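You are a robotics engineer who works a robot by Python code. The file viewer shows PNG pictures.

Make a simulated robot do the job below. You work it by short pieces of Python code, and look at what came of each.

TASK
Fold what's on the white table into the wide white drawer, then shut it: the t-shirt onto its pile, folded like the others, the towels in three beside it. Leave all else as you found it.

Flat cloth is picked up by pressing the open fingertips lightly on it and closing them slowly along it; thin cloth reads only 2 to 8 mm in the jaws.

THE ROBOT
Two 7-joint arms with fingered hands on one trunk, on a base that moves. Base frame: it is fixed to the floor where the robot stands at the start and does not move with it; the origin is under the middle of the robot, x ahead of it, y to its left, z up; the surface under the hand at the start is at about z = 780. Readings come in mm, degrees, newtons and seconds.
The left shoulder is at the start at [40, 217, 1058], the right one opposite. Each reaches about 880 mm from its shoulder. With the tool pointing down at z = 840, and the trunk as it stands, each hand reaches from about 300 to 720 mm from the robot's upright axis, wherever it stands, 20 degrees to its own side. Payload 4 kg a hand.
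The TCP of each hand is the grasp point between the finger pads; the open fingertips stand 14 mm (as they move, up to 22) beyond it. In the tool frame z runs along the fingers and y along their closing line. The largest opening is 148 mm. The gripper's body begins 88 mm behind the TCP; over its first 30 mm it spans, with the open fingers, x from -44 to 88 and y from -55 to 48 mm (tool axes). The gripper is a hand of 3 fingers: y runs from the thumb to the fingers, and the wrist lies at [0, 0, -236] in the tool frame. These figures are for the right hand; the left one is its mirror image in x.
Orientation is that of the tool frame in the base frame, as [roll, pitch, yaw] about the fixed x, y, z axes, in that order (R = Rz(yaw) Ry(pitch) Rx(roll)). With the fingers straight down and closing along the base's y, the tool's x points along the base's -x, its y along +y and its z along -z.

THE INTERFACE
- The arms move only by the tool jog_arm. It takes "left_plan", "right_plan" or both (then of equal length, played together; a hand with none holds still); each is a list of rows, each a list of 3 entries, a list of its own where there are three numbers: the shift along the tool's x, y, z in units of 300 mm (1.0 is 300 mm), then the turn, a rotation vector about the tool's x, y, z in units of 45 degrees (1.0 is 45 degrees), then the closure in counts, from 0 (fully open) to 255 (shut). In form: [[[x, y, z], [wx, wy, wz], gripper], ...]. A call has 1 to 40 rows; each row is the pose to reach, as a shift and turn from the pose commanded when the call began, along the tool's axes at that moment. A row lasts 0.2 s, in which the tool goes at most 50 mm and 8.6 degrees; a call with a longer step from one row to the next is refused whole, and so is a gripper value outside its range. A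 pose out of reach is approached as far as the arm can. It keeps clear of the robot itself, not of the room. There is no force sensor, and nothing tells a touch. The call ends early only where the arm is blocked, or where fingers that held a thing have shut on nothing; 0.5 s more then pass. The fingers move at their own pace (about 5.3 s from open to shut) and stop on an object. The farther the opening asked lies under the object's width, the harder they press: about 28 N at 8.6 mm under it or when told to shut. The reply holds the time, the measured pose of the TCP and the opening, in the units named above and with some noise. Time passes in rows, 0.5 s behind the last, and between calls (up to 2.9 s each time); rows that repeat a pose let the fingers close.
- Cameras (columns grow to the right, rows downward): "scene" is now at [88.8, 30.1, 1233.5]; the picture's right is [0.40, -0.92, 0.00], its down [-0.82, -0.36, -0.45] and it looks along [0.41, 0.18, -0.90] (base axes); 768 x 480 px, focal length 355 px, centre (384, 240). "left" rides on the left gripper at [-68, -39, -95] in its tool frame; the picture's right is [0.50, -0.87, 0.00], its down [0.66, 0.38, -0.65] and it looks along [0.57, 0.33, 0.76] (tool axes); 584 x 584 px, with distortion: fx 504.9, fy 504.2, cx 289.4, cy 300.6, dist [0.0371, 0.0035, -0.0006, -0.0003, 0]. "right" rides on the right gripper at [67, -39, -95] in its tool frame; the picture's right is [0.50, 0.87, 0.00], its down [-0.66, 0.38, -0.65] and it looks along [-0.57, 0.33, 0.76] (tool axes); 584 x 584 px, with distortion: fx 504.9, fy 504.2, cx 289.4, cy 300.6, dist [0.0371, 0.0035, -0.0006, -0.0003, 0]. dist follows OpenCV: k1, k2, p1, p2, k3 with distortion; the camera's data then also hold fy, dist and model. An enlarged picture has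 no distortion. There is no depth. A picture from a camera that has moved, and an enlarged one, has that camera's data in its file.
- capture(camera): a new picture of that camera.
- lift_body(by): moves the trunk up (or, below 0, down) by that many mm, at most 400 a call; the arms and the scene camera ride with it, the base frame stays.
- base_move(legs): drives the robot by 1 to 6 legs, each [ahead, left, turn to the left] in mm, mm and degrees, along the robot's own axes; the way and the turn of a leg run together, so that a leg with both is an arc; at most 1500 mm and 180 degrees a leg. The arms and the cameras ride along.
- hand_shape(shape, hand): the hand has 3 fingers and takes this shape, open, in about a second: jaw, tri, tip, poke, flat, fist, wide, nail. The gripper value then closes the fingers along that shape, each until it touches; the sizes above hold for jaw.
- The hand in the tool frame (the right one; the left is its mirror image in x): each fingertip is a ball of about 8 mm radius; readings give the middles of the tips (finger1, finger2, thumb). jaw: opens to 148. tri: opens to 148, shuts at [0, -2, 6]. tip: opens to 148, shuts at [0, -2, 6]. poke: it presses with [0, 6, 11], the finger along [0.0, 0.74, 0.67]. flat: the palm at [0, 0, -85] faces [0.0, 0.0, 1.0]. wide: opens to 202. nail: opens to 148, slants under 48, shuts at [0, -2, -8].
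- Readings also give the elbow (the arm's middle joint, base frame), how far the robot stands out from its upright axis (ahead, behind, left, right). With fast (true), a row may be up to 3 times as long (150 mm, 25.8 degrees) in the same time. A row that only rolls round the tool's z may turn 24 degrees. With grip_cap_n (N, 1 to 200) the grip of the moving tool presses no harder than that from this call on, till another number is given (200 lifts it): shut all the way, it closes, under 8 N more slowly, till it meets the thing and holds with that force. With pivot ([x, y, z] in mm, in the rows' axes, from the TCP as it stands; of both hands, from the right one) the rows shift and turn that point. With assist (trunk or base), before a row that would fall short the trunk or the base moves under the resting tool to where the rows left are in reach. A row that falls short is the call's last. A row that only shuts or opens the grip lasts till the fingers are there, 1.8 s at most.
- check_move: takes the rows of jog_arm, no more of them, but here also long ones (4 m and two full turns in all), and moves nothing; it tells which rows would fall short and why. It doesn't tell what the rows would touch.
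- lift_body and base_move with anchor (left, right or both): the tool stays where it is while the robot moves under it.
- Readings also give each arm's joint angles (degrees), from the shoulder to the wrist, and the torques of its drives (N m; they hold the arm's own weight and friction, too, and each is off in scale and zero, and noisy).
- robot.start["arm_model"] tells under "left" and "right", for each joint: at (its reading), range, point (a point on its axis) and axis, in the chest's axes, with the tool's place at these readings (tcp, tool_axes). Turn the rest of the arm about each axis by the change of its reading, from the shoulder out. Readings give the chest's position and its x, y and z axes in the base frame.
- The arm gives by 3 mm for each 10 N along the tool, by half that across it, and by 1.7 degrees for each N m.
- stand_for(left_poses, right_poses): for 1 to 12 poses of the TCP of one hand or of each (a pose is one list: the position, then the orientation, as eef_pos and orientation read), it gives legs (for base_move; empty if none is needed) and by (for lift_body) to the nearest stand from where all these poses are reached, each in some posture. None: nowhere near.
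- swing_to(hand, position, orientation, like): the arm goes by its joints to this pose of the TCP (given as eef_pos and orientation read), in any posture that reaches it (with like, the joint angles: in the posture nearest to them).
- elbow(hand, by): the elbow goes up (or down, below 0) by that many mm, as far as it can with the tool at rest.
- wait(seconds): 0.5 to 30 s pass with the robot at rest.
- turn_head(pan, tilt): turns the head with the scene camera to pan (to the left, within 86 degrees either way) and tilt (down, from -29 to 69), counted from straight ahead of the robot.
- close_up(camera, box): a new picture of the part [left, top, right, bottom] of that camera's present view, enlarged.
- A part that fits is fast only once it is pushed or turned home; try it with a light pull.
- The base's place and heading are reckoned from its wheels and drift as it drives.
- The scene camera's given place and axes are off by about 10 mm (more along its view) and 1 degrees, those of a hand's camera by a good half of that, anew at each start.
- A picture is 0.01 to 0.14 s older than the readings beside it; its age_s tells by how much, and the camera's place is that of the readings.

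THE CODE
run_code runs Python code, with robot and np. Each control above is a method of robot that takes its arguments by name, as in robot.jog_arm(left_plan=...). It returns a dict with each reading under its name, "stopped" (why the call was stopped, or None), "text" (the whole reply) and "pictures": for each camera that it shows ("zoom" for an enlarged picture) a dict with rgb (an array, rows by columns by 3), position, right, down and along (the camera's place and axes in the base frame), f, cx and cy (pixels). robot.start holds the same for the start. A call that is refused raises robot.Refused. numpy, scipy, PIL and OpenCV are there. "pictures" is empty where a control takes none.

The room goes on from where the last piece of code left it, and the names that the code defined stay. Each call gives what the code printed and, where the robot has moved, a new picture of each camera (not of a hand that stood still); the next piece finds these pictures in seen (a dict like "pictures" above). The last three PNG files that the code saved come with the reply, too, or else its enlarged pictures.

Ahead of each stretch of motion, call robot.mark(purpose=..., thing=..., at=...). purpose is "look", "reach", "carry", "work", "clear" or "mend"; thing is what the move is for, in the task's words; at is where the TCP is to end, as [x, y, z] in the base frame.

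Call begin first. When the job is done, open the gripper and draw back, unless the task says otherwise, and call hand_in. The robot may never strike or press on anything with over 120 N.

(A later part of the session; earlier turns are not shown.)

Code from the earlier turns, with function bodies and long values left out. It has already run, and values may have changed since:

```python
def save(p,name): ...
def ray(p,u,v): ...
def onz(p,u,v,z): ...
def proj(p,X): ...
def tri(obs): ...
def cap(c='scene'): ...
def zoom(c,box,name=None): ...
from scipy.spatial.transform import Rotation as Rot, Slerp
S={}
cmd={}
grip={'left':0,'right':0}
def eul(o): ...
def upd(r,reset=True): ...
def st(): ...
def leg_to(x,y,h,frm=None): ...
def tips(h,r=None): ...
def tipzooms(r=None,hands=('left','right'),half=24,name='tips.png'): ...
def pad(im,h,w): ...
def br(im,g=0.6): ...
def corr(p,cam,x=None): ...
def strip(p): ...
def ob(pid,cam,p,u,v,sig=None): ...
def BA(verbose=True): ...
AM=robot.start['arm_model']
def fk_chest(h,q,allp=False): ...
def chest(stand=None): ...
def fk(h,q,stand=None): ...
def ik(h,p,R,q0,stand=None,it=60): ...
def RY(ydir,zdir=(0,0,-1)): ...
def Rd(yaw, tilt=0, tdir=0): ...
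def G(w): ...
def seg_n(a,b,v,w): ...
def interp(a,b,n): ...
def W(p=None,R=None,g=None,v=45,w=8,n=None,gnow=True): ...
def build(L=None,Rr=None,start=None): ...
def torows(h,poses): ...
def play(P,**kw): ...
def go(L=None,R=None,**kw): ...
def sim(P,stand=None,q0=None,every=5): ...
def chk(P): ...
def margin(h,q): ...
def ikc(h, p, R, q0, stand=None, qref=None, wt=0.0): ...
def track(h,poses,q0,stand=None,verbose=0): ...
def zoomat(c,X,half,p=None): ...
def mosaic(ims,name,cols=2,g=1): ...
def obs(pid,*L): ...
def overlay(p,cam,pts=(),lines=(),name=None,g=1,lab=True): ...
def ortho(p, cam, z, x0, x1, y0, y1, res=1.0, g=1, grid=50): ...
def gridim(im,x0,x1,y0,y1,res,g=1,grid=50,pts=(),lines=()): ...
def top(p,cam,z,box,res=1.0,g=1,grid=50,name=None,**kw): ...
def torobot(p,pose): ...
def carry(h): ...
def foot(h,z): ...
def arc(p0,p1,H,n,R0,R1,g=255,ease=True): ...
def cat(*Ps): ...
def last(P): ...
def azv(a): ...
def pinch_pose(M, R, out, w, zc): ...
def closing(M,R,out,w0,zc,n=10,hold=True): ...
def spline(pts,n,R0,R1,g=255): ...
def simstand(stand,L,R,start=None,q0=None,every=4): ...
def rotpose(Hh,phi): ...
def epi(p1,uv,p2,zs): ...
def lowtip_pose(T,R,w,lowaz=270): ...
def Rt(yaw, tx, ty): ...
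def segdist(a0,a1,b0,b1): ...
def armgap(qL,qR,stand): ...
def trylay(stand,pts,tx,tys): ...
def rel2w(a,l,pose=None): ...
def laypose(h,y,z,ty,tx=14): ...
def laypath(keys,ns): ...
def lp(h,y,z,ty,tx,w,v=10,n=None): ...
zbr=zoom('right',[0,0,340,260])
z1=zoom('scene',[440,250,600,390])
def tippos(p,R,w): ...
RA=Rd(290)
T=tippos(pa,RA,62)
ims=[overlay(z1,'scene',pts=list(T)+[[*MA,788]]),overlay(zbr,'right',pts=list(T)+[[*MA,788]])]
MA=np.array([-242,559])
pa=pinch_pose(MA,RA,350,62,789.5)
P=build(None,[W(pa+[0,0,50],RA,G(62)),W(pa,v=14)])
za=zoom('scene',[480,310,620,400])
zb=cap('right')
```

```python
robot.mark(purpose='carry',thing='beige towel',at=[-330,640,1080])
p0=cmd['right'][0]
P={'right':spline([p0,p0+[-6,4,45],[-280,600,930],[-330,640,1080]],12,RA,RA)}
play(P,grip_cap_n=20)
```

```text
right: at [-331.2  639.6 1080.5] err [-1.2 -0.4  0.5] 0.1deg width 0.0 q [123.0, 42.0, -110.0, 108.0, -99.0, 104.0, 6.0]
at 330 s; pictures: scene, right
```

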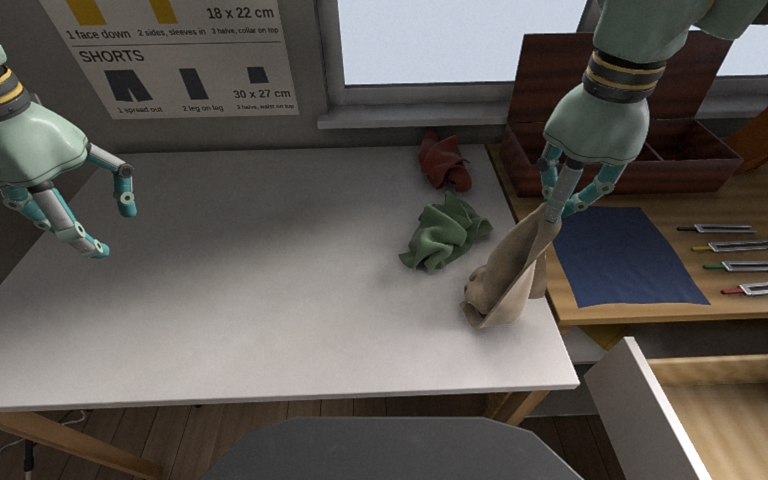

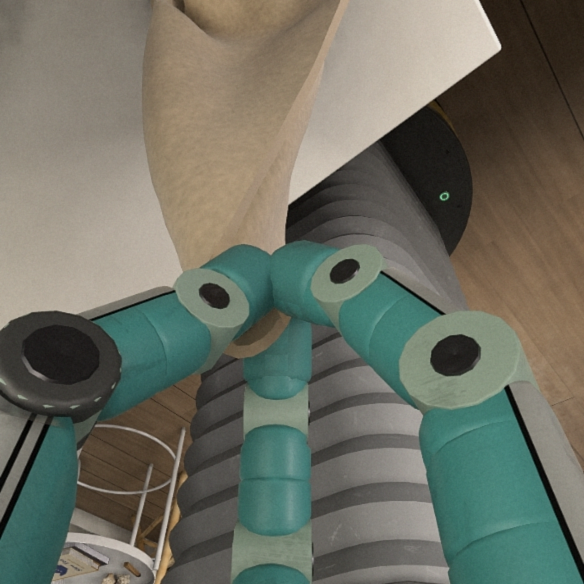

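```python
za=zoom('scene',[410,190,640,335]);Ln=cap('left');mosaic([za,Ln],'m.png',g=0.8)
for z in [1250,1300,1350,1400]:
    stand=(-700,200,90,1330)
    try:
        print(z,track('right',interp((np.array([-331-137,640,1230.]),RA,255),(np.array([-600,680,z*1.]),RA,255),8),S['right_joint angles'],stand)[:2])
    except Exception as e: print(e)
```

```text
cell 768 584
1250 (0, 35)
1300 (0, 35)
1350 (0, 36)
1400 (0, 36)
at 330 s; pictures: m.png
```

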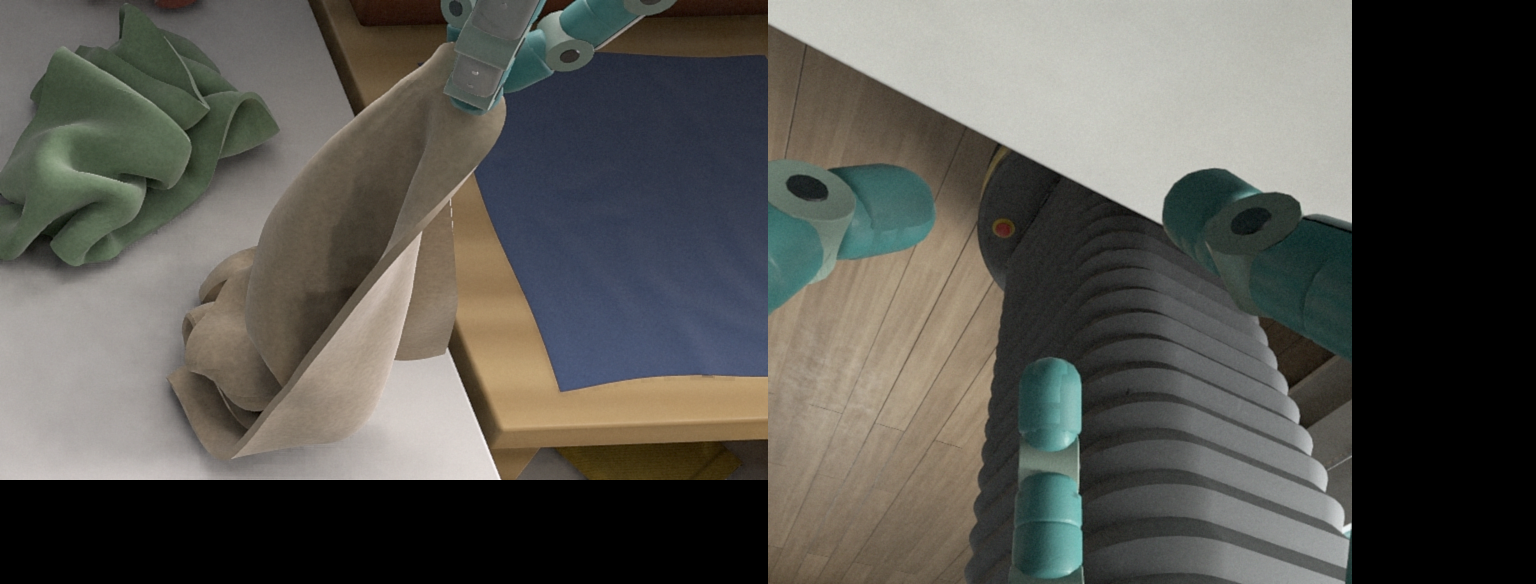

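```python
def yawpath(p0,p1,y0,y1,n,t0=(0,0),t1=(0,0),g=255):
    p0=np.array(p0,float);p1=np.array(p1,float);t0=np.array(t0,float);t1=np.array(t1,float)
    return [(p0+(p1-p0)*s,Rt(y0+(y1-y0)*s,*(t0+(t1-t0)*s)),g) for s in np.arange(1,n+1)/n]
for cz in [1178,1250]:
  for y1 in [440,140]:
    stand=(-563,200,87.3,cz)
    path=yawpath([-331,640,1080+cz-1178],[-400,660,1330],290,290,5)+yawpath([-400,660,1330],[-500,700,1330],290,y1,12)
    w,m,Q=track('right',path,S['right_joint angles'],stand);print(cz,y1,w,m,np.round(Q[-1]))
```

```text
1178 440 66 0 [ 139.   -3. -125.   38.  -90.  144. -172.]
1178 140 0 18 [ 138.   -2. -120.   38.  -96.  146.  106.]
1250 440 0 5 [ 133.    7. -109.   61.  -91.  126. -167.]
1250 140 0 30 [ 131.    7. -106.   61.  -96.  129.  133.]
at 330 s; pictures: none, as the robot has not moved
```

```python
robot.mark(purpose='carry',thing='beige towel',at=[-660,700,1345])
upd(robot.lift_body(by=80))
p0=cmd['right'][0]
path=yawpath(p0,[-370,650,1310],290,280,4)+yawpath([-370,650,1310],[-490,680,1350],280,135,19)
P={'right':path};chk(P);play(P)
upd(robot.base_move(legs=[leg_to(-735,215,90)]))
print(st())
```

```text
every row is in reach
right fingertips at the last pose, as now bent (base frame): [[-497.0, 677.0, 1344.0], [-489.0, 691.0, 1344.0], [-486.0, 674.0, 1344.0]]
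right: at [-491.   679.5 1350.5] err [-1.  -0.5  0.5] 0.2deg width 0.0 q [134.0, 11.0, -105.0, 67.0, -94.0, 128.0, 141.0]
t 339.1 | left_eef_pos [-1089.8, 633.3, 1160.1] | left_orientation [179.8, -0.1, -29.7] | left_width 59.2
left_joint angles [136.1, 60.3, -125.4, 110.1, -102.6, 107.8, -21.5] | left_elbow [-1257.0, 405.0, 1393.0]
right_eef_pos [-683.2, 696.5, 1350.1] | right_orientation [179.9, 0.2, -132.3] | right_width 0.0
right_joint angles [134.5, 11.1, -105.1, 67.1, -93.9, 128.0, 141.3] | right_elbow [-477.0, 517.0, 1509.0]
robot x, y, heading [-736.5, 217.9, 90.0]
trunk travel left (down, up) [-429.0, 76.0]
head pan, tilt [0.1, 47.9]
None
at 339 s; pictures: scene, right, left
```

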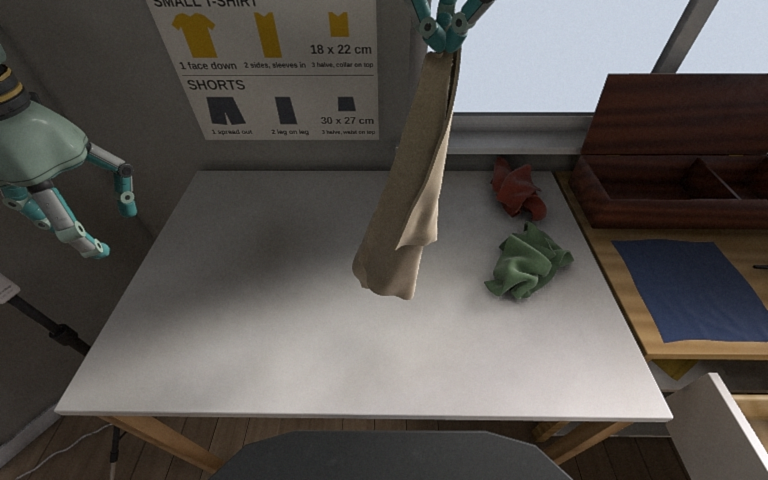

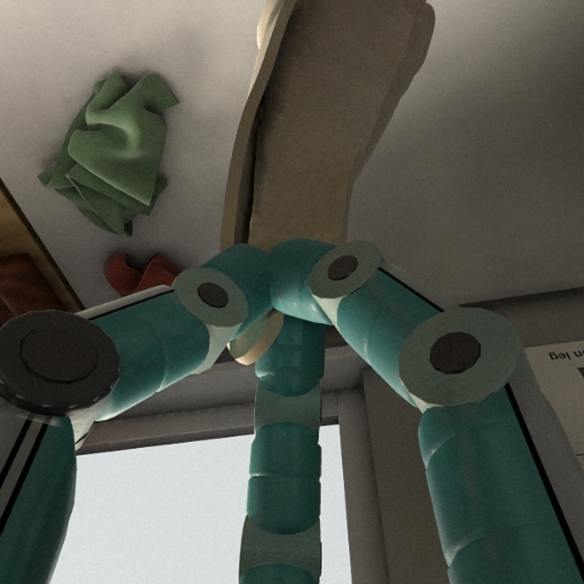

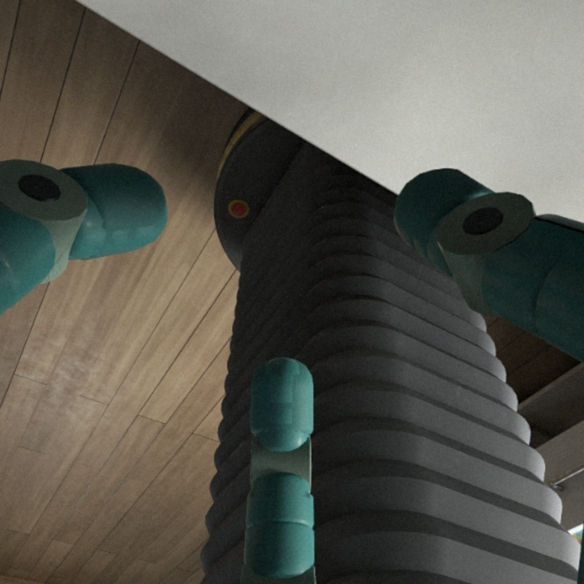

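```python
scH=cap('scene');zH=zoom('scene',[300,180,500,305]);zH2=zoom('scene',[260,30,580,230]);RH=cap('right')
mosaic([zH,zH2],'m.png',g=0.8)
c=corr(zH,'scene');print(c['position'])
```

```text
cell 768 480
[-740.   334.6 1464.9]
at 342 s; pictures: m.png
```

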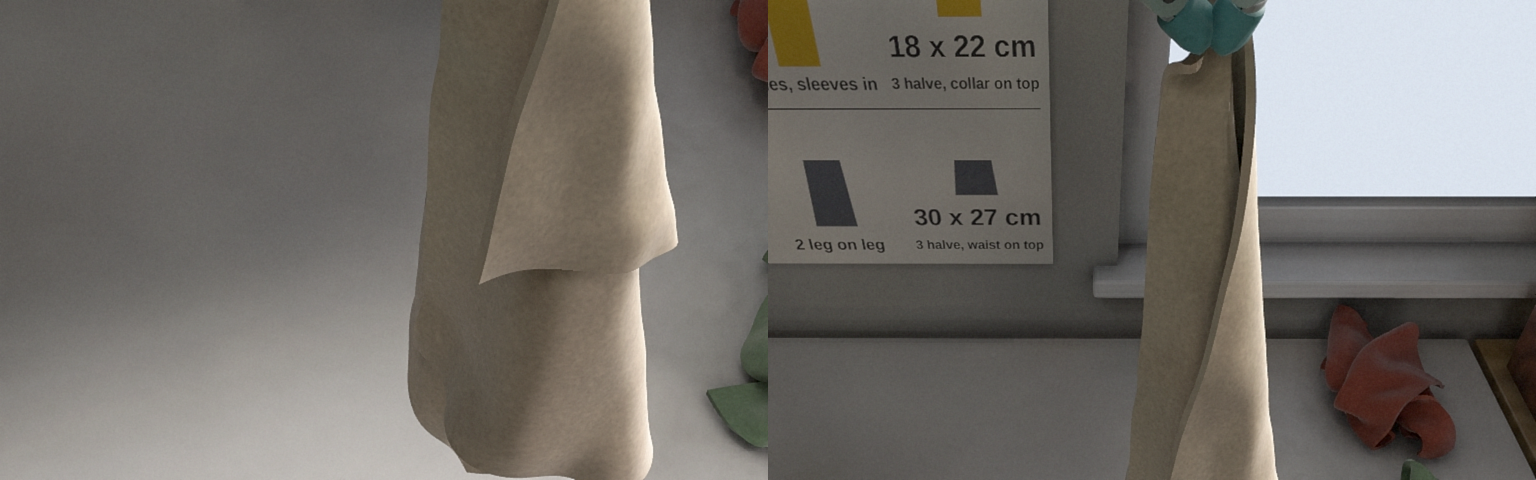

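```python
o,d=ray(c,480,284);A0=np.array(S['right_eef_pos'])-[0,0,6]
for t in range(480,600,15):
    X=o+d*t;print(t,X.round(),round(np.linalg.norm(X-A0)))
def Rzy(z,yhint):
    z=np.array(z,float);z/=np.linalg.norm(z);y=np.array(yhint,float);y=y-z*(y@z);y/=np.linalg.norm(y)
    return Rot.from_matrix(np.array([np.cross(y,z),y,z]).T)
for yaw in [270,210,150,90]:
  for tilt in [45,60]:
    R=Rd(yaw,tilt,0);p=np.array([-730,660,1080.])
    path=interp((*cmd['left'],150),(p-R.apply([0,0,120]),R,150),10)+interp((p-R.apply([0,0,120]),R,150),(p,R,150),4)
    w,m,Q=track('left',path,S['left_joint angles']);print(yaw,tilt,w,m,np.round(Q[-1]),'cam',(R.apply([-68,-39,-95])).round(),'gap',round(armgap(Q[-1],S['right_joint angles'],None)))
```

```text
480 [-689.  640. 1098.] 252
495 [-687.  649. 1087.] 262
510 [-686.  659. 1075.] 272
525 [-684.  669. 1064.] 282
540 [-682.  678. 1052.] 292
555 [-681.  688. 1041.] 303
570 [-679.  697. 1029.] 315
585 [-678.  707. 1018.] 326
270 45 0 30 [ 93.  39. -97. 113. -86.  49.  54.] cam [-115.   39.   19.] gap 296
270 60 0 31 [ 87.  44. -98. 113. -66.  33.  36.] cam [-116.   39.  -11.] gap 344
210 45 0 30 [ 93.  39. -97. 113. -86.  49.  -6.] cam [-67.  78.  67.] gap 296
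210 60 0 30 [ 86.  44. -97. 113. -67.  34. -23.] cam [-82.  78.  47.] gap 344
150 45 0 25 [ 94.  39. -97. 113. -85.  48. -66.] cam [-19.  39. 115.] gap 296
150 60 0 23 [ 87.  44. -97. 113. -67.  34. -83.] cam [-48.  39. 106.] gap 344
90 45 0 18 [  95.   38.  -99.  113.  -84.   47. -127.] cam [-19. -39. 115.] gap 296
90 60 0 13 [  71.   43.  -76.  113.  -85.   49. -137.] cam [-48. -39. 106.] gap 344
at 342 s; pictures: none, as the robot has not moved
```

```python
p0=cmd['right'][0];pH=np.array([-730,620,1350.])
pathR=yawpath(p0,pH,137.7,455,38)
w,m,QR=track('right',pathR,S['right_joint angles']);print(w,m,np.round(QR[-1]))
rot=455-137.7
Cn=pH+Rot.from_euler('z',rot,degrees=True).apply(np.array([-684,669,1064])-p0);print('C',Cn,'points to',(180+rot)%360)
for yaw in [230,110]:
  for td in [320,335]:
    R=Rd(yaw+(td-320),45,td)
    pre=Cn-R.apply([0,0,110])
    path=interp((*cmd['left'],150),(pre,R,150),20)+interp((pre,R,150),(Cn,R,150),4)
    w,m,Q=track('left',path,S['left_joint angles']);print(yaw,td,w,m,np.round(Q[-1]),'gap',round(armgap(Q[-1],QR[-1],None)))
```

```text
0 14 [ 135.   10.  -96.   80.  -91.  125. -158.]
C [-749.2  600.3 1063.9] points to 137.3
230 320 0 32 [ 89.  33. -94. 101. -71.  79.  -5.] gap 274
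230 335 0 32 [ 89.  39. -94. 111. -74.  65.  17.] gap 278
110 320 0 31 [  89.   33.  -94.  101.  -71.   79. -125.] gap 274
110 335 0 28 [  90.   39.  -95.  111.  -73.   64. -103.] gap 278
at 342 s; pictures: none, as the robot has not moved
```

```python
RL=Rd(227,45,317);pre=Cn-RL.apply([0,0,120])
robot.mark(purpose='reach',thing='beige towel, second corner',at=Cn.round().tolist())
pathL=interp((*cmd['left'],grip['left']),(pre,RL,G(56)),38)
P={'left':pathL,'right':pathR};chk(P)
play({h:v[:19] for h,v in P.items()});play({h:v[19:] for h,v in P.items()})
scH=cap('scene');LH=cap('left');zH=zoom('scene',[260,190,500,340])
save(zH,'a.png')
```

```text
right hand would fall short: row 22, 23, 24, 25, 26, 27, 28, 29, 30, 31, 32, 33, 34, 35, 36, 37, 38 (row 22: joint 6, 7 at its end (1 is at the shoulder); short by 2.0 mm and 138.0 degrees; another posture of the arm reaches the last pose; with assist the robot looks for a place from which the rows are in reach)
left fingertips at the last pose, as now bent (base frame): [[-837.0, 658.0, 1121.0], [-804.0, 625.0, 1168.0], [-782.0, 683.0, 1144.0]]
right fingertips at the last pose, as now bent (base frame): [[-738.0, 620.0, 1344.0], [-724.0, 629.0, 1343.0], [-730.0, 614.0, 1343.0]]
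left: at [-951.3  645.3 1154.2] err [-0.8 -0.5 -0.2] 0.3deg width 57.7 q [119.0, 48.0, -112.0, 100.0, -80.0, 102.0, -22.0]
right: at [-707.9  658.5 1349.8] err [-1.3  0.2 -0.2] 0.2deg width 0.0 q [136.0, 11.0, -102.0, 74.0, -90.0, 125.0, -8.0]
left: at [-811.3  657.8 1148.5] err [-0.  -0.4 -0.3] 0.2deg width 55.9 q [104.0, 33.0, -103.0, 85.0, -63.0, 98.0, -28.0]
right: at [-730.9  619.7 1349.6] err [-0.9 -0.3 -0.4] 0.2deg width 0.0 q [136.0, 11.0, -97.0, 81.0, -88.0, 123.0, -157.0]
at 352 s; pictures: scene, right, left, a.png
```

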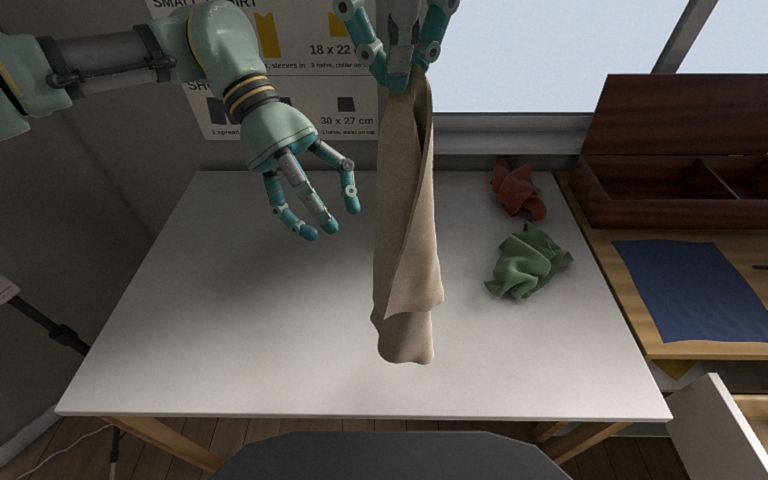

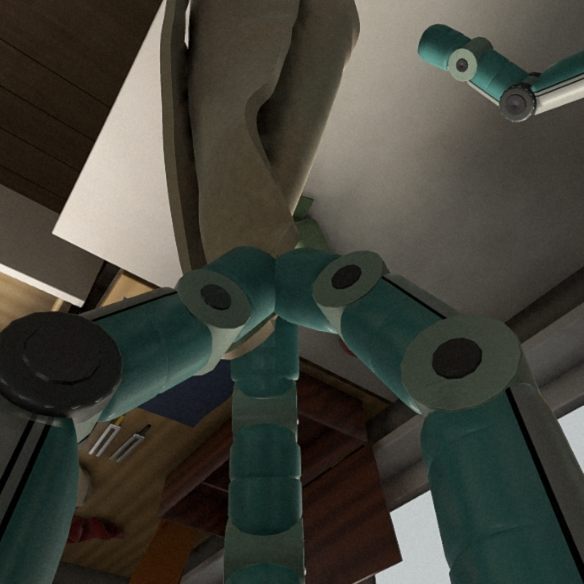

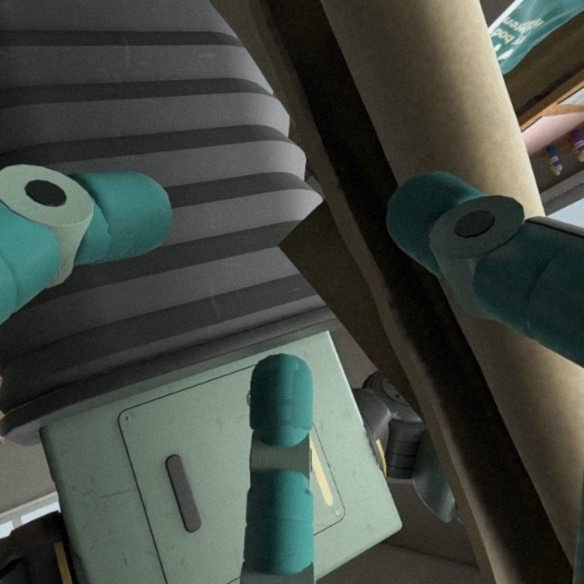

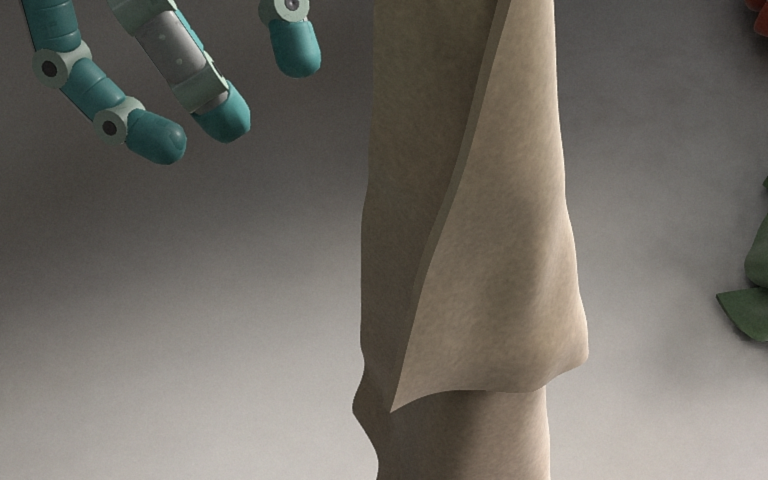

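```python
scH=cap('scene');LH=cap('left');zH=zoom('scene',[260,190,500,340]);zT=zoom('scene',[290,30,530,180])
mosaic([zH,LH,zT,cap('right')],'m.png',g=0.7)
```

```text
cell 768 584
at 355 s; pictures: m.png
```

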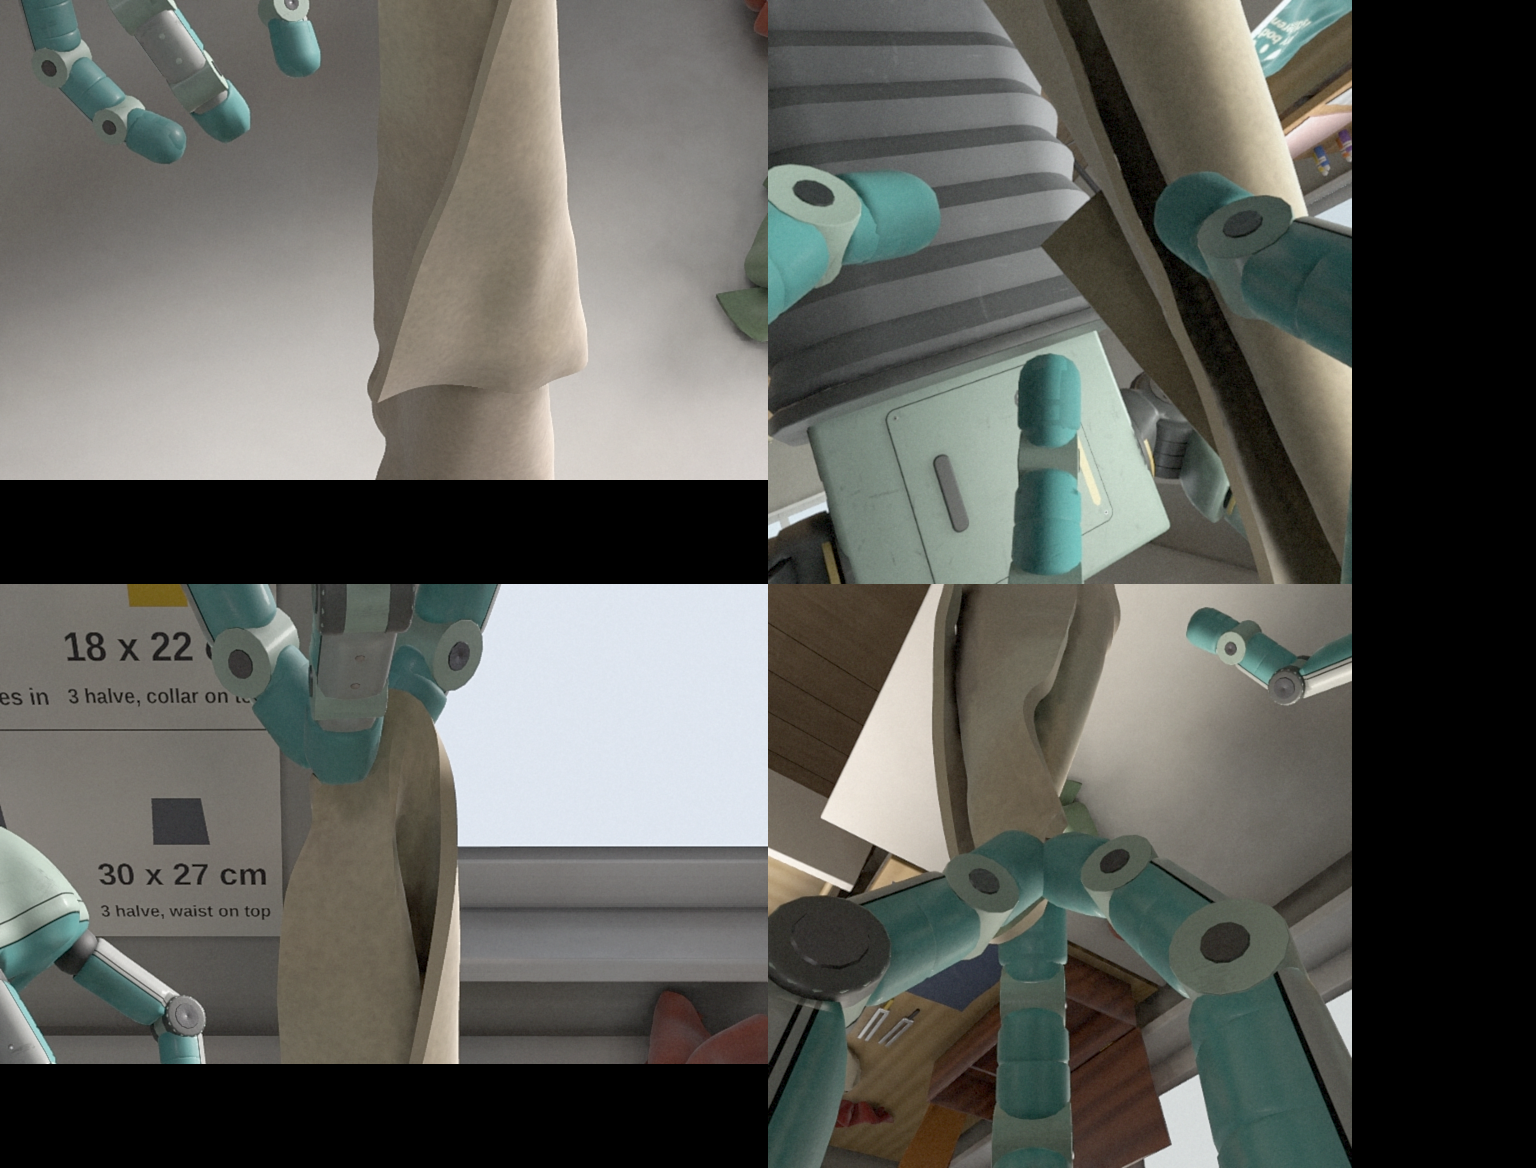

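```python
cz=corr(zH,'scene');cl=corr(LH,'left')
Cc,res=tri([(cz,378,403),(cl,273,243)]);print(Cc,res,np.linalg.norm(Cc-cmd['right'][0]))
def epi(ca,uv,cb,poly):
    # point on ray ca(uv) whose projection in cb lies nearest to the polyline
    o,d=ray(ca,*uv);poly=np.array(poly,float);pp=np.vstack([np.linspace(poly[i],poly[i+1],60) for i in range(len(poly)-1)])
    best=min(((np.linalg.norm(pp-proj(cb,o+d*t),axis=1).min(),t) for t in np.arange(60,1200,1.)))
    return o+d*best[1],best[0]
print('hem up',epi(cl,(440,440),cz,[(378,403),(412,275),(450,170),(505,0)]))
print('hem side',epi(cl,(333,192),cz,[(378,403),(420,386),(470,386),(540,385),(587,370)]))
print('body edge',epi(cl,(365,265),cz,[(380,0),(373,200),(378,350),(368,385)]))
```

```text
[-748.4  545.6 1101.5] [1.2, 1.2] 260.00461267194055
hem up (array([-719.9,  577.9, 1218. ]), np.float64(0.2952231205689769))
hem side (array([-711.1,  560.8, 1086.4]), np.float64(0.7309669225965159))
body edge (array([-751.6,  616.5, 1138.9]), np.float64(0.5352501740780778))
at 355 s; pictures: none, as the robot has not moved
```

```python
Gp=np.array([-729,557,1112.])
for dy in [0,60]:
 for az,tilt in [(0,50),(5,60),(20,55)]:
  for dyaw in [270,150]:
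    R=Rd(az+dyaw+(10 if az<10 else 0),tilt,az);g=Gp+[0,dy,0];pre=g-R.apply([0,0,70])
    path=interp((*cmd['left'],150),(pre,R,150),10)+interp((pre,R,150),(g,R,150),4)
    w,m,Q=track('left',path,S['left_joint angles']);print(dy,az,tilt,dyaw,w,m,np.round(Q[-1]),'wrist',fk('left',Q[-5])[2][5].round())
R=Rd(280,55,3);pre=Gp-R.apply([0,0,70])
chk({'left':interp((*cmd['left'],150),(pre,R,150),10)+interp((pre,R,150),(Gp,R,150),4)})
```

```text
0 0 50 270 0 7 [ 108.   43. -112.  136.  -96.   27.   95.] wrist [-963.  557. 1309.]
0 0 50 150 0 7 [  94.   45.  -95.  136. -102.   42.  -29.] wrist [-963.  557. 1309.]
0 5 60 270 0 3 [  98.   48. -108.  140. -119.   22.  114.] wrist [-993.  534. 1265.]
0 5 60 150 0 3 [  87.   50.  -94.  140. -115.   32.  -16.] wrist [-993.  534. 1265.]
0 20 55 270 88 0 [  83.   45.  -85.  144. -146.   59.  121.] wrist [-978.  519. 1295.]
0 20 55 150 86 0 [  82.   45.  -84.  144. -145.   60.    0.] wrist [-978.  519. 1294.]
60 0 50 270 0 20 [ 108.   40. -113.  123.  -73.   29.   68.] wrist [-963.  617. 1309.]
60 0 50 150 0 20 [ 92.  43. -93. 123. -89.  46. -47.] wrist [-963.  617. 1309.]
60 5 60 270 0 15 [ 104.   45. -115.  127.  -78.   15.   78.] wrist [-993.  594. 1265.]
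60 5 60 150 0 15 [ 87.  48. -93. 128. -93.  32. -39.] wrist [-993.  594. 1265.]
60 20 55 270 0 2 [  96.   45. -101.  138. -136.   40.  122.] wrist [-964.  531. 1287.]
60 20 55 150 0 2 [  93.   45.  -97.  138. -135.   43.   -1.] wrist [-964.  531. 1287.]
every row is in reach
left fingertips at the last pose, as now bent (base frame): [[-739.0, 535.0, 1085.0], [-705.0, 544.0, 1135.0], [-729.0, 592.0, 1105.0]]
at 355 s; pictures: scene
```

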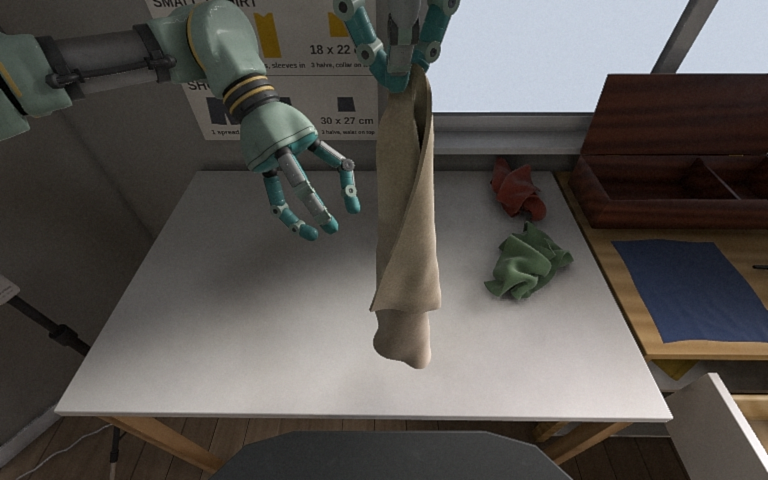

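```python
def smooth(a,b,n):
    sl=Slerp([0,1],Rot.concatenate([a[1],b[1]]));out=[]
    for k in range(1,n+1):
        t=k/n;s=0.3*t+0.7*(1-np.cos(np.pi*t))/2;out.append((a[0]+(b[0]-a[0])*s,sl(min(s,1)),b[2]))
    return out
Gp=np.array([-735,640,1112.]);RL=Rd(275,55,0);pre=Gp-RL.apply([0,0,85])
P={'left':smooth((*cmd['left'],0),(pre,RL,G(56)),12),'right':smooth((*cmd['right'],255),(cmd['right'][0]+[0,80,0],cmd['right'][1],255),12)}
chk(P);play(P)
ims=[]
for k in range(3):
    robot.wait(seconds=1.3 if k else 3)
    ims+=[zoom('scene',[300,170,500,295]),cap('left')]
mosaic(ims,'m.png',g=0.7)
```

```text
right hand would fall short: row 11, 12 (row 11: joint 7 at its end (1 is at the shoulder); short by 5.0 mm and 2.0 degrees; another posture of the arm reaches the last pose; with assist the robot looks for a place from which the rows are in reach)
left fingertips at the last pose, as now bent (base frame): [[-817.0, 619.0, 1133.0], [-781.0, 624.0, 1184.0], [-802.0, 676.0, 1155.0]]
right fingertips at the last pose, as now bent (base frame): [[-736.0, 703.0, 1344.0], [-719.0, 705.0, 1342.0], [-730.0, 695.0, 1343.0]]
left: at [-805.1  639.9 1160.5] err [-0.5 -0.1 -0.3] 1.8deg width 55.9 q [106.0, 54.0, -104.0, 118.0, -56.0, 47.0, 34.0]
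right: at [-729.7  691.8 1351.5] err [ 0.3 -8.2  1.5] 2.1deg width 0.0 q [130.0, 7.0, -95.0, 65.0, -103.0, 132.0, -171.0]
cell 768 584
at 364 s; pictures: scene, right, left, m.png
```

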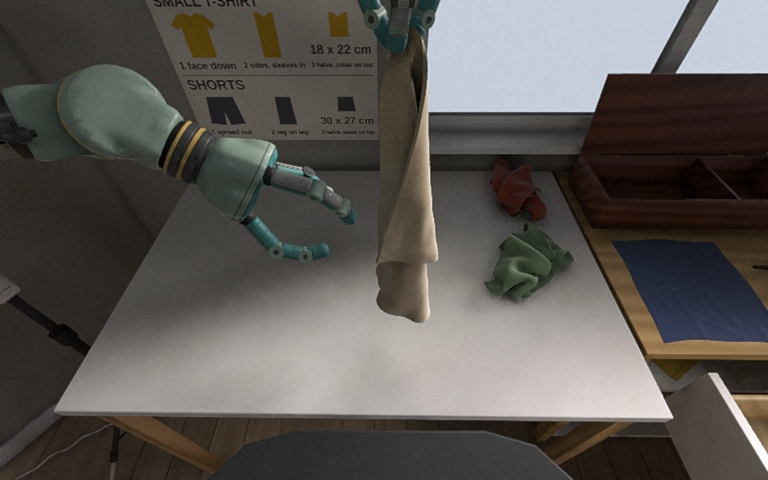

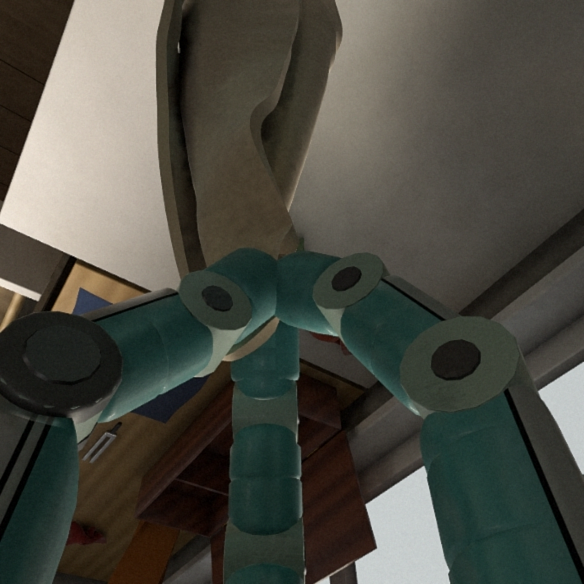

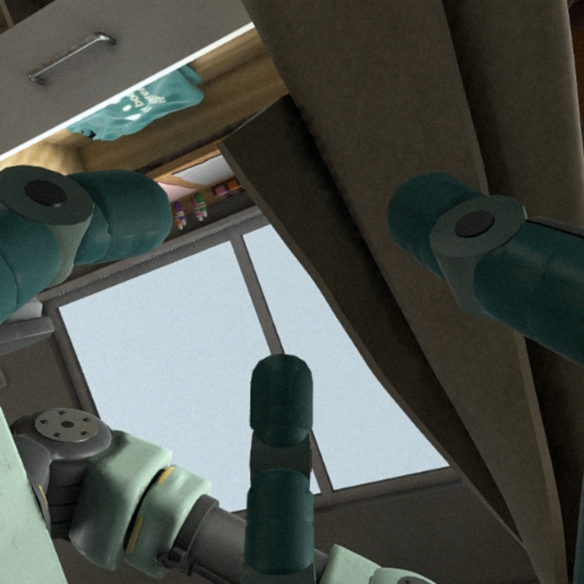

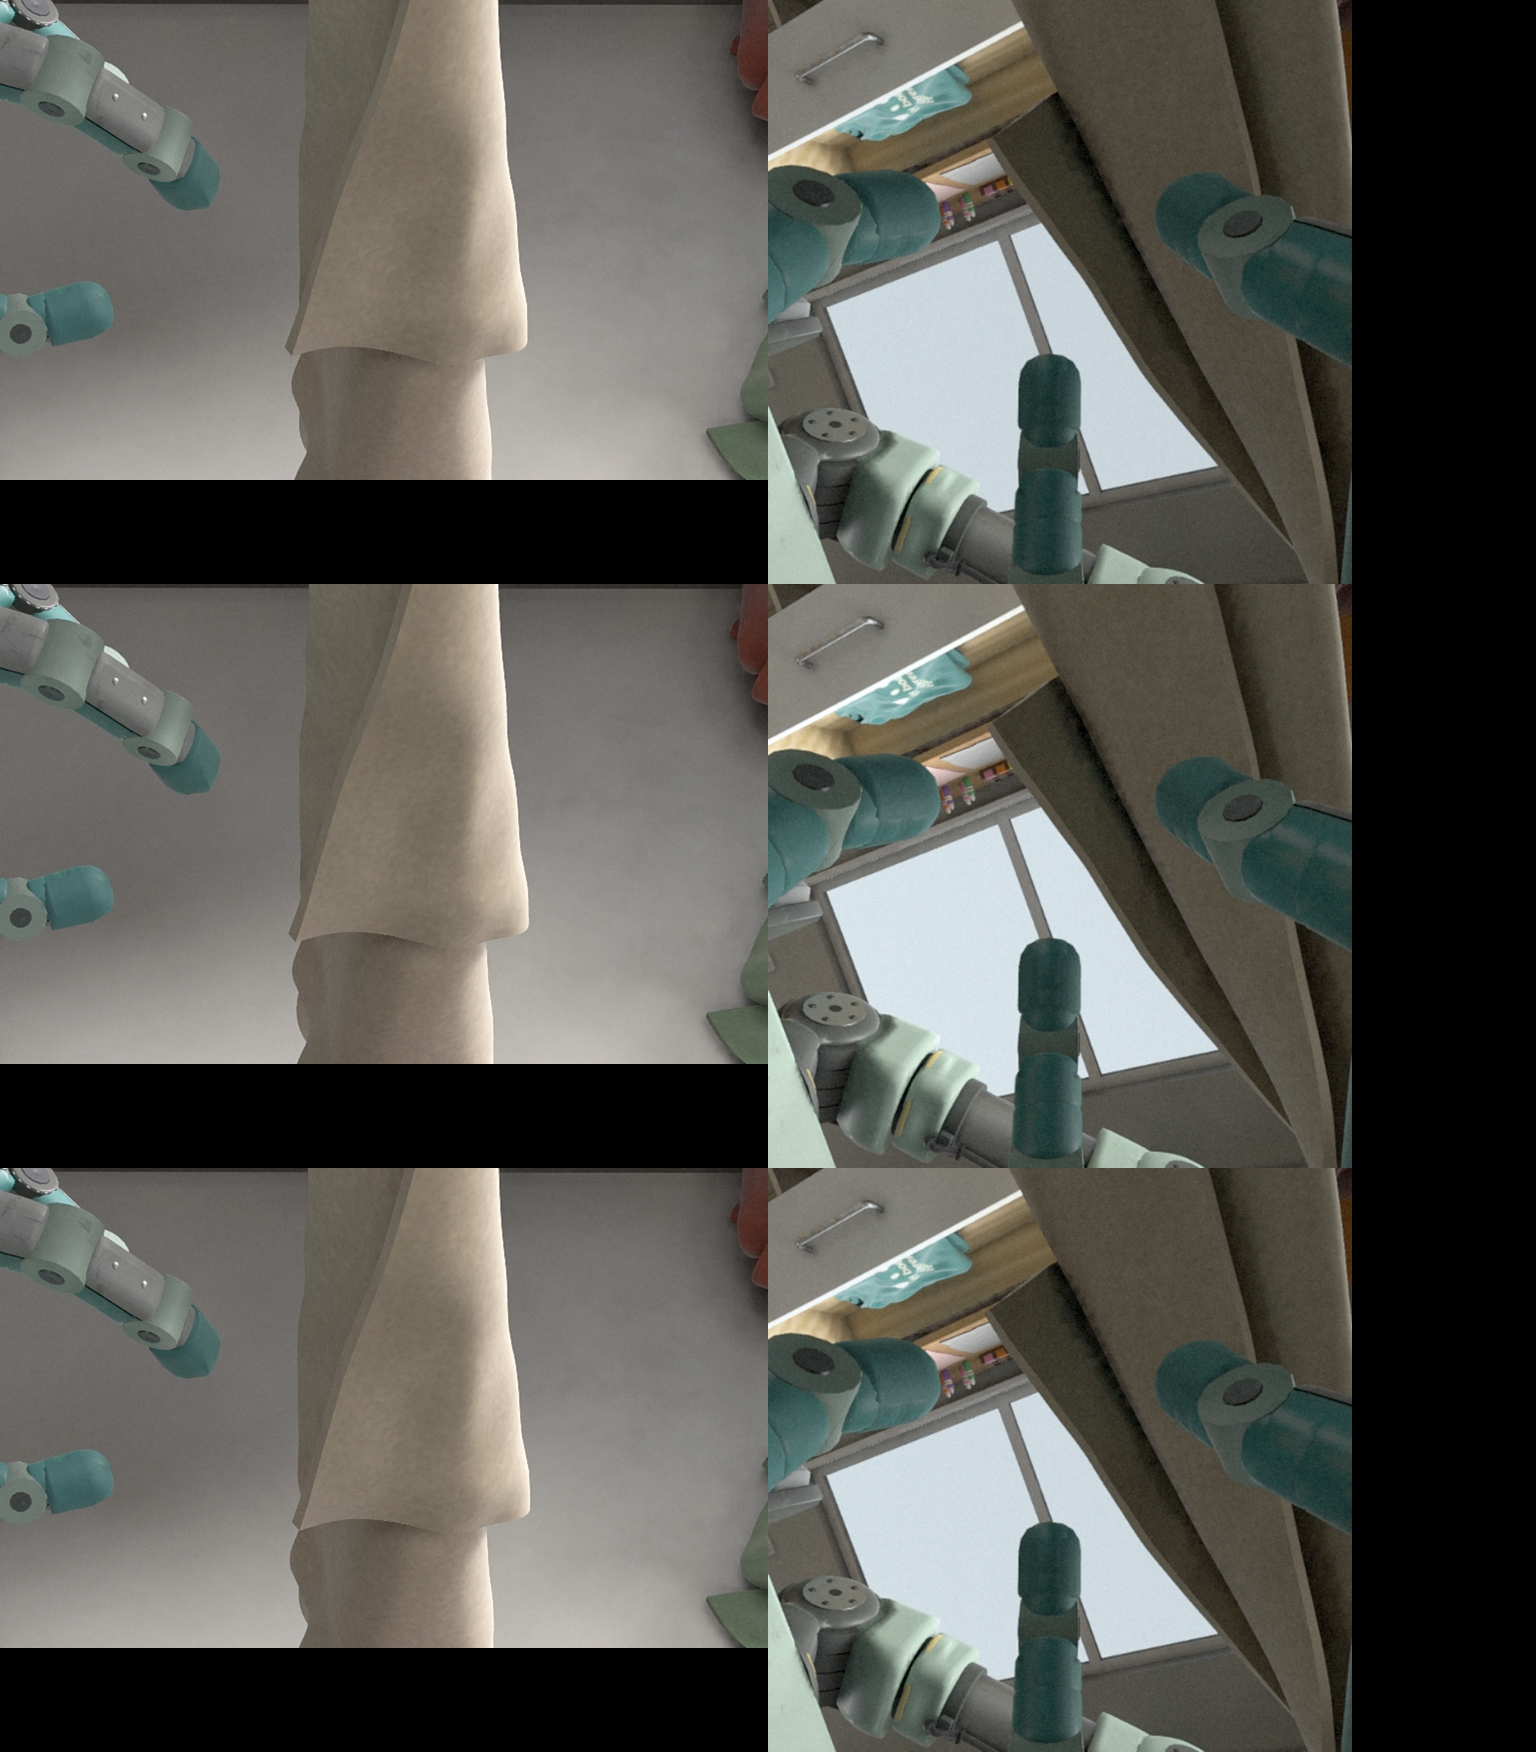

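```python
zH,LH=ims[4],ims[5];cz=corr(zH,'scene');cl=corr(LH,'left')
Cc,res=tri([(cz,296,358),(cl,221,145)]);print(Cc,res)
hu=epi(cl,(305,258),cz,[(296,358),(345,200),(385,90),(405,0)]);hs=epi(cl,(288,97),cz,[(298,360),(350,351),(400,356),(450,368),(530,345)]);print(hu,hs)
print('body',epi(cl,(330,165),cz,[(308,0),(300,150),(298,320),(292,380)]))
eu=hu[0]-Cc;eu/=np.linalg.norm(eu);es=hs[0]-Cc;es/=np.linalg.norm(es);n=np.cross(es,eu);n/=np.linalg.norm(n);print(eu,es,n)
Gp=Cc+19*eu+19*es;print(Gp)
T=tippos(Gp-RL.apply([0,0,6]),RL,56)
mosaic([overlay(zH,'scene',pts=list(T)+[Gp]),overlay(LH,'left',pts=list(T)+[Gp],g=0.6)],'m.png')
```

```text
[-752.   620.8 1104.6] [1.1, 1.1]
(array([-738.8,  633.1, 1152.3]), np.float64(1.5889941685585893)) (array([-688.6,  638.1, 1079.7]), np.float64(0.7760919242848849))
body (array([-751.1,  655.2, 1126.3]), np.float64(1.2412756581371647))
[0.3 0.2 0.9] [ 0.9  0.2 -0.4] [ 0.3 -0.9  0.2]
[-729.9  630.1 1115.6]
cell 768 584
at 364 s; pictures: m.png
```

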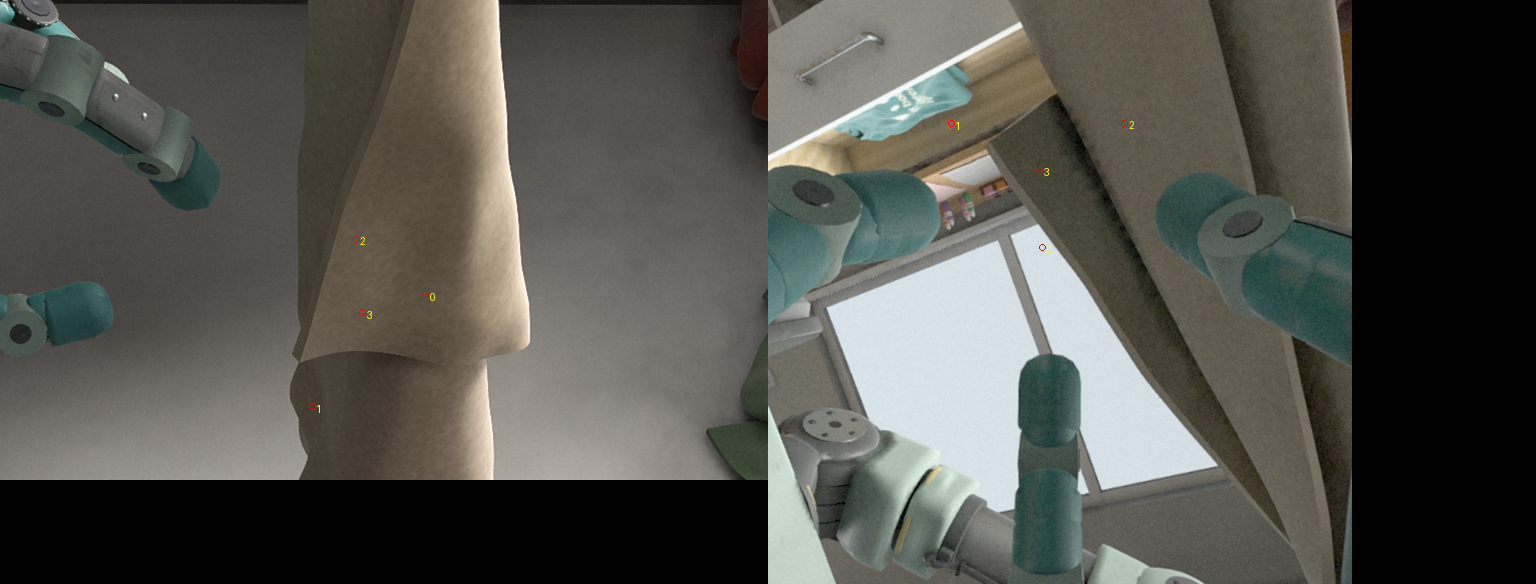

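```python
RL=Rd(280,57,5)
def tipfix(T,R,w,idx):
    # TCP that puts fingertip idx (0,1: fingers at tool +x,-x; 2: thumb) at T
    return np.array(T,float)-tippos(np.zeros(3),R,w)[idx]
Tt=np.array([-729,641,1117.]);pg=tipfix(Tt,RL,46,2)
robot.mark(purpose='reach',thing='beige towel, second corner',at=pg.round().tolist())
P=build([W(pg-RL.apply([0,0,50]),RL,G(46),v=15),W(pg,v=13)],None)
P['left']+=[(tipfix(Tt,RL,w,2),RL,G(w)) for w in np.linspace(46,0,9)[1:]]
P['left']+=[P['left'][-1]]*3
play(P,grip_cap_n=20)
mosaic([zoom('scene',[280,170,480,295]),cap('left')],'m.png',g=0.7)
```

```text
left: at [-734.2  631.3 1120.4] err [-1.3 -0.9 -0.5] 1.9deg width 0.0 q [106.0, 44.0, -113.0, 124.0, -68.0, 22.0, 61.0]
cell 768 584
at 369 s; pictures: scene, left, m.png
```

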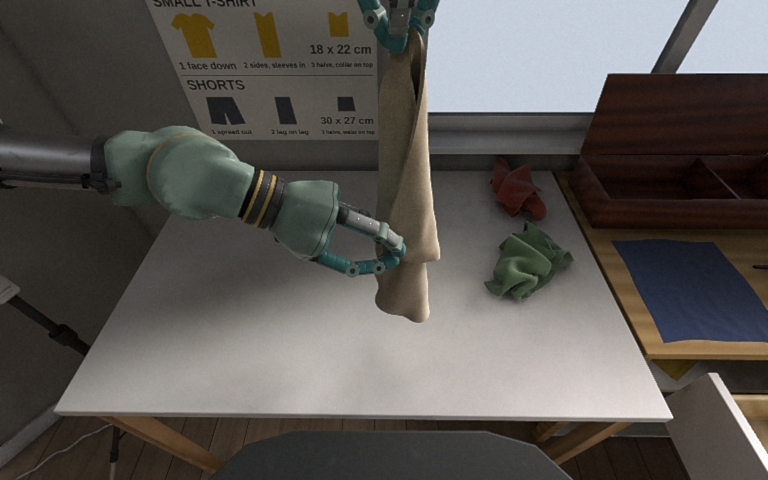

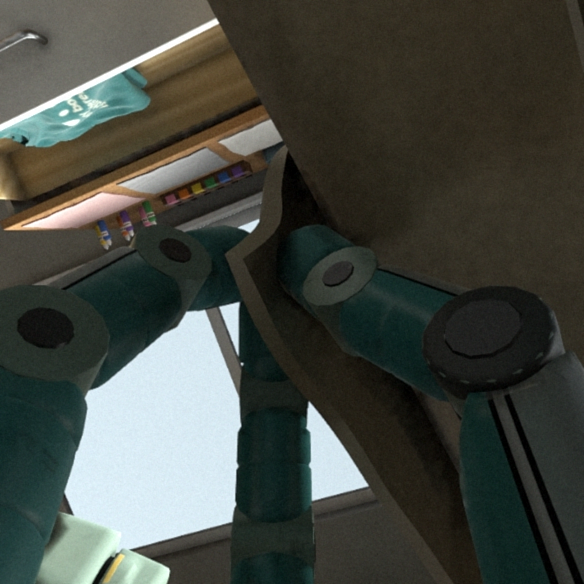

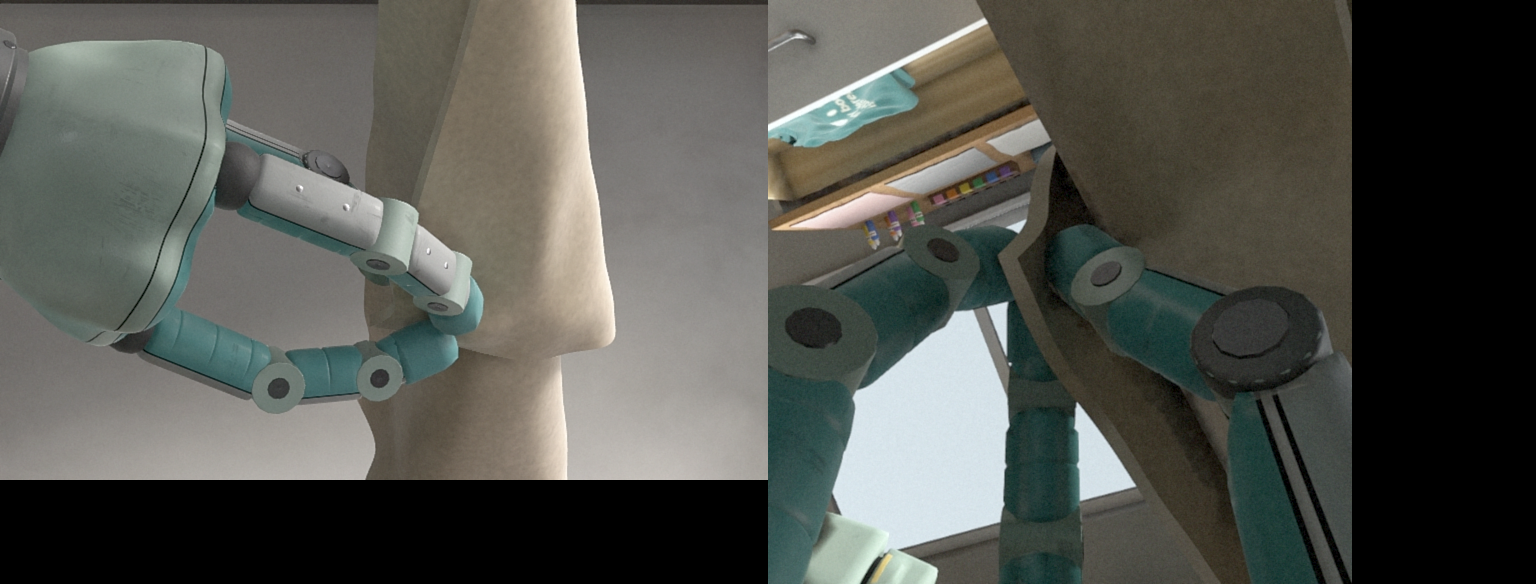

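```python
eu2=eu-es*(eu@es);eu2/=np.linalg.norm(eu2)
M=np.array([[0,0,-1],[0,1,0],[1,0,0]],float).T@np.array([es,eu2,np.cross(es,eu2)])
Rf=Rot.from_matrix(M)*cmd['left'][1];m_=Rf.as_matrix();print('z',m_[:,2].round(2),'yaw',np.degrees(np.arctan2(m_[1,1],m_[0,1])))
print('tips',tips('left').mean(0),tips('right').mean(0),np.linalg.norm(tips('left').mean(0)-tips('right').mean(0)))
def both(P,stand=None,q0=None):
    Q={}
    for h in P:
        w,m,Q[h]=track(h,P[h],(q0 or {}).get(h,S[h+'_joint angles']),stand);print(h,'err',w,'margin',m,np.round(Q[h][-1]).astype(int).tolist(),end=' | ')
    if len(P)==2: print('gap',round(min(armgap(a,b,stand) for a,b in zip(Q['left'],Q['right']))))
    else: print()
    return {h:Q[h][-1] for h in Q}
xs=-870;yL,yR=560,792
RLs=Rt(345,0,8);RRs=Rt(390,-12,14)
P1={'left':smooth((*cmd['left'],255),(np.array([xs,yL,1300.]),RLs,255),16),'right':smooth((*cmd['right'],255),(np.array([xs,yR,1300.]),RRs,255),16)}
q=both(P1)
P2={'left':interp(P1['left'][-1],(np.array([-570,yL,950.]),Rt(345,0,0),255),10),'right':interp(P1['right'][-1],(np.array([-570,yR,950.]),Rt(390,0,10),255),10)}
q=both(P2,q0=q)
P3={'left':interp(P2['left'][-1],(np.array([-720,yL,815.]),Rt(345,0,0),255),6),'right':interp(P2['right'][-1],(np.array([-720,yR,815.]),Rt(390,0,10),255),6)}
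q=both(P3,q0=q)
```

```text
z [ 0.1 -0.2 -1. ] yaw -8.211789788679551
tips [-728.5  629.7 1116.7] [-727.7  693.3 1345.4] 237.2967385930667
left err 0 margin 10 [136, 36, -92, 117, -91, 116, 119] | right err 10 margin 0 [120, -13, -95, 38, -100, 106, -101] | gap 181
left err 0 margin 11 [79, -12, -93, 92, -136, 109, 144] | right err 0 margin 18 [93, 30, -109, 88, -119, 79, -82] | gap 153
left err 0 margin 15 [69, 10, -107, 107, -144, 93, 150] | right err 0 margin 29 [76, 6, -109, 65, -125, 73, -74] | gap 157
at 369 s; pictures: none, as the robot has not moved
```

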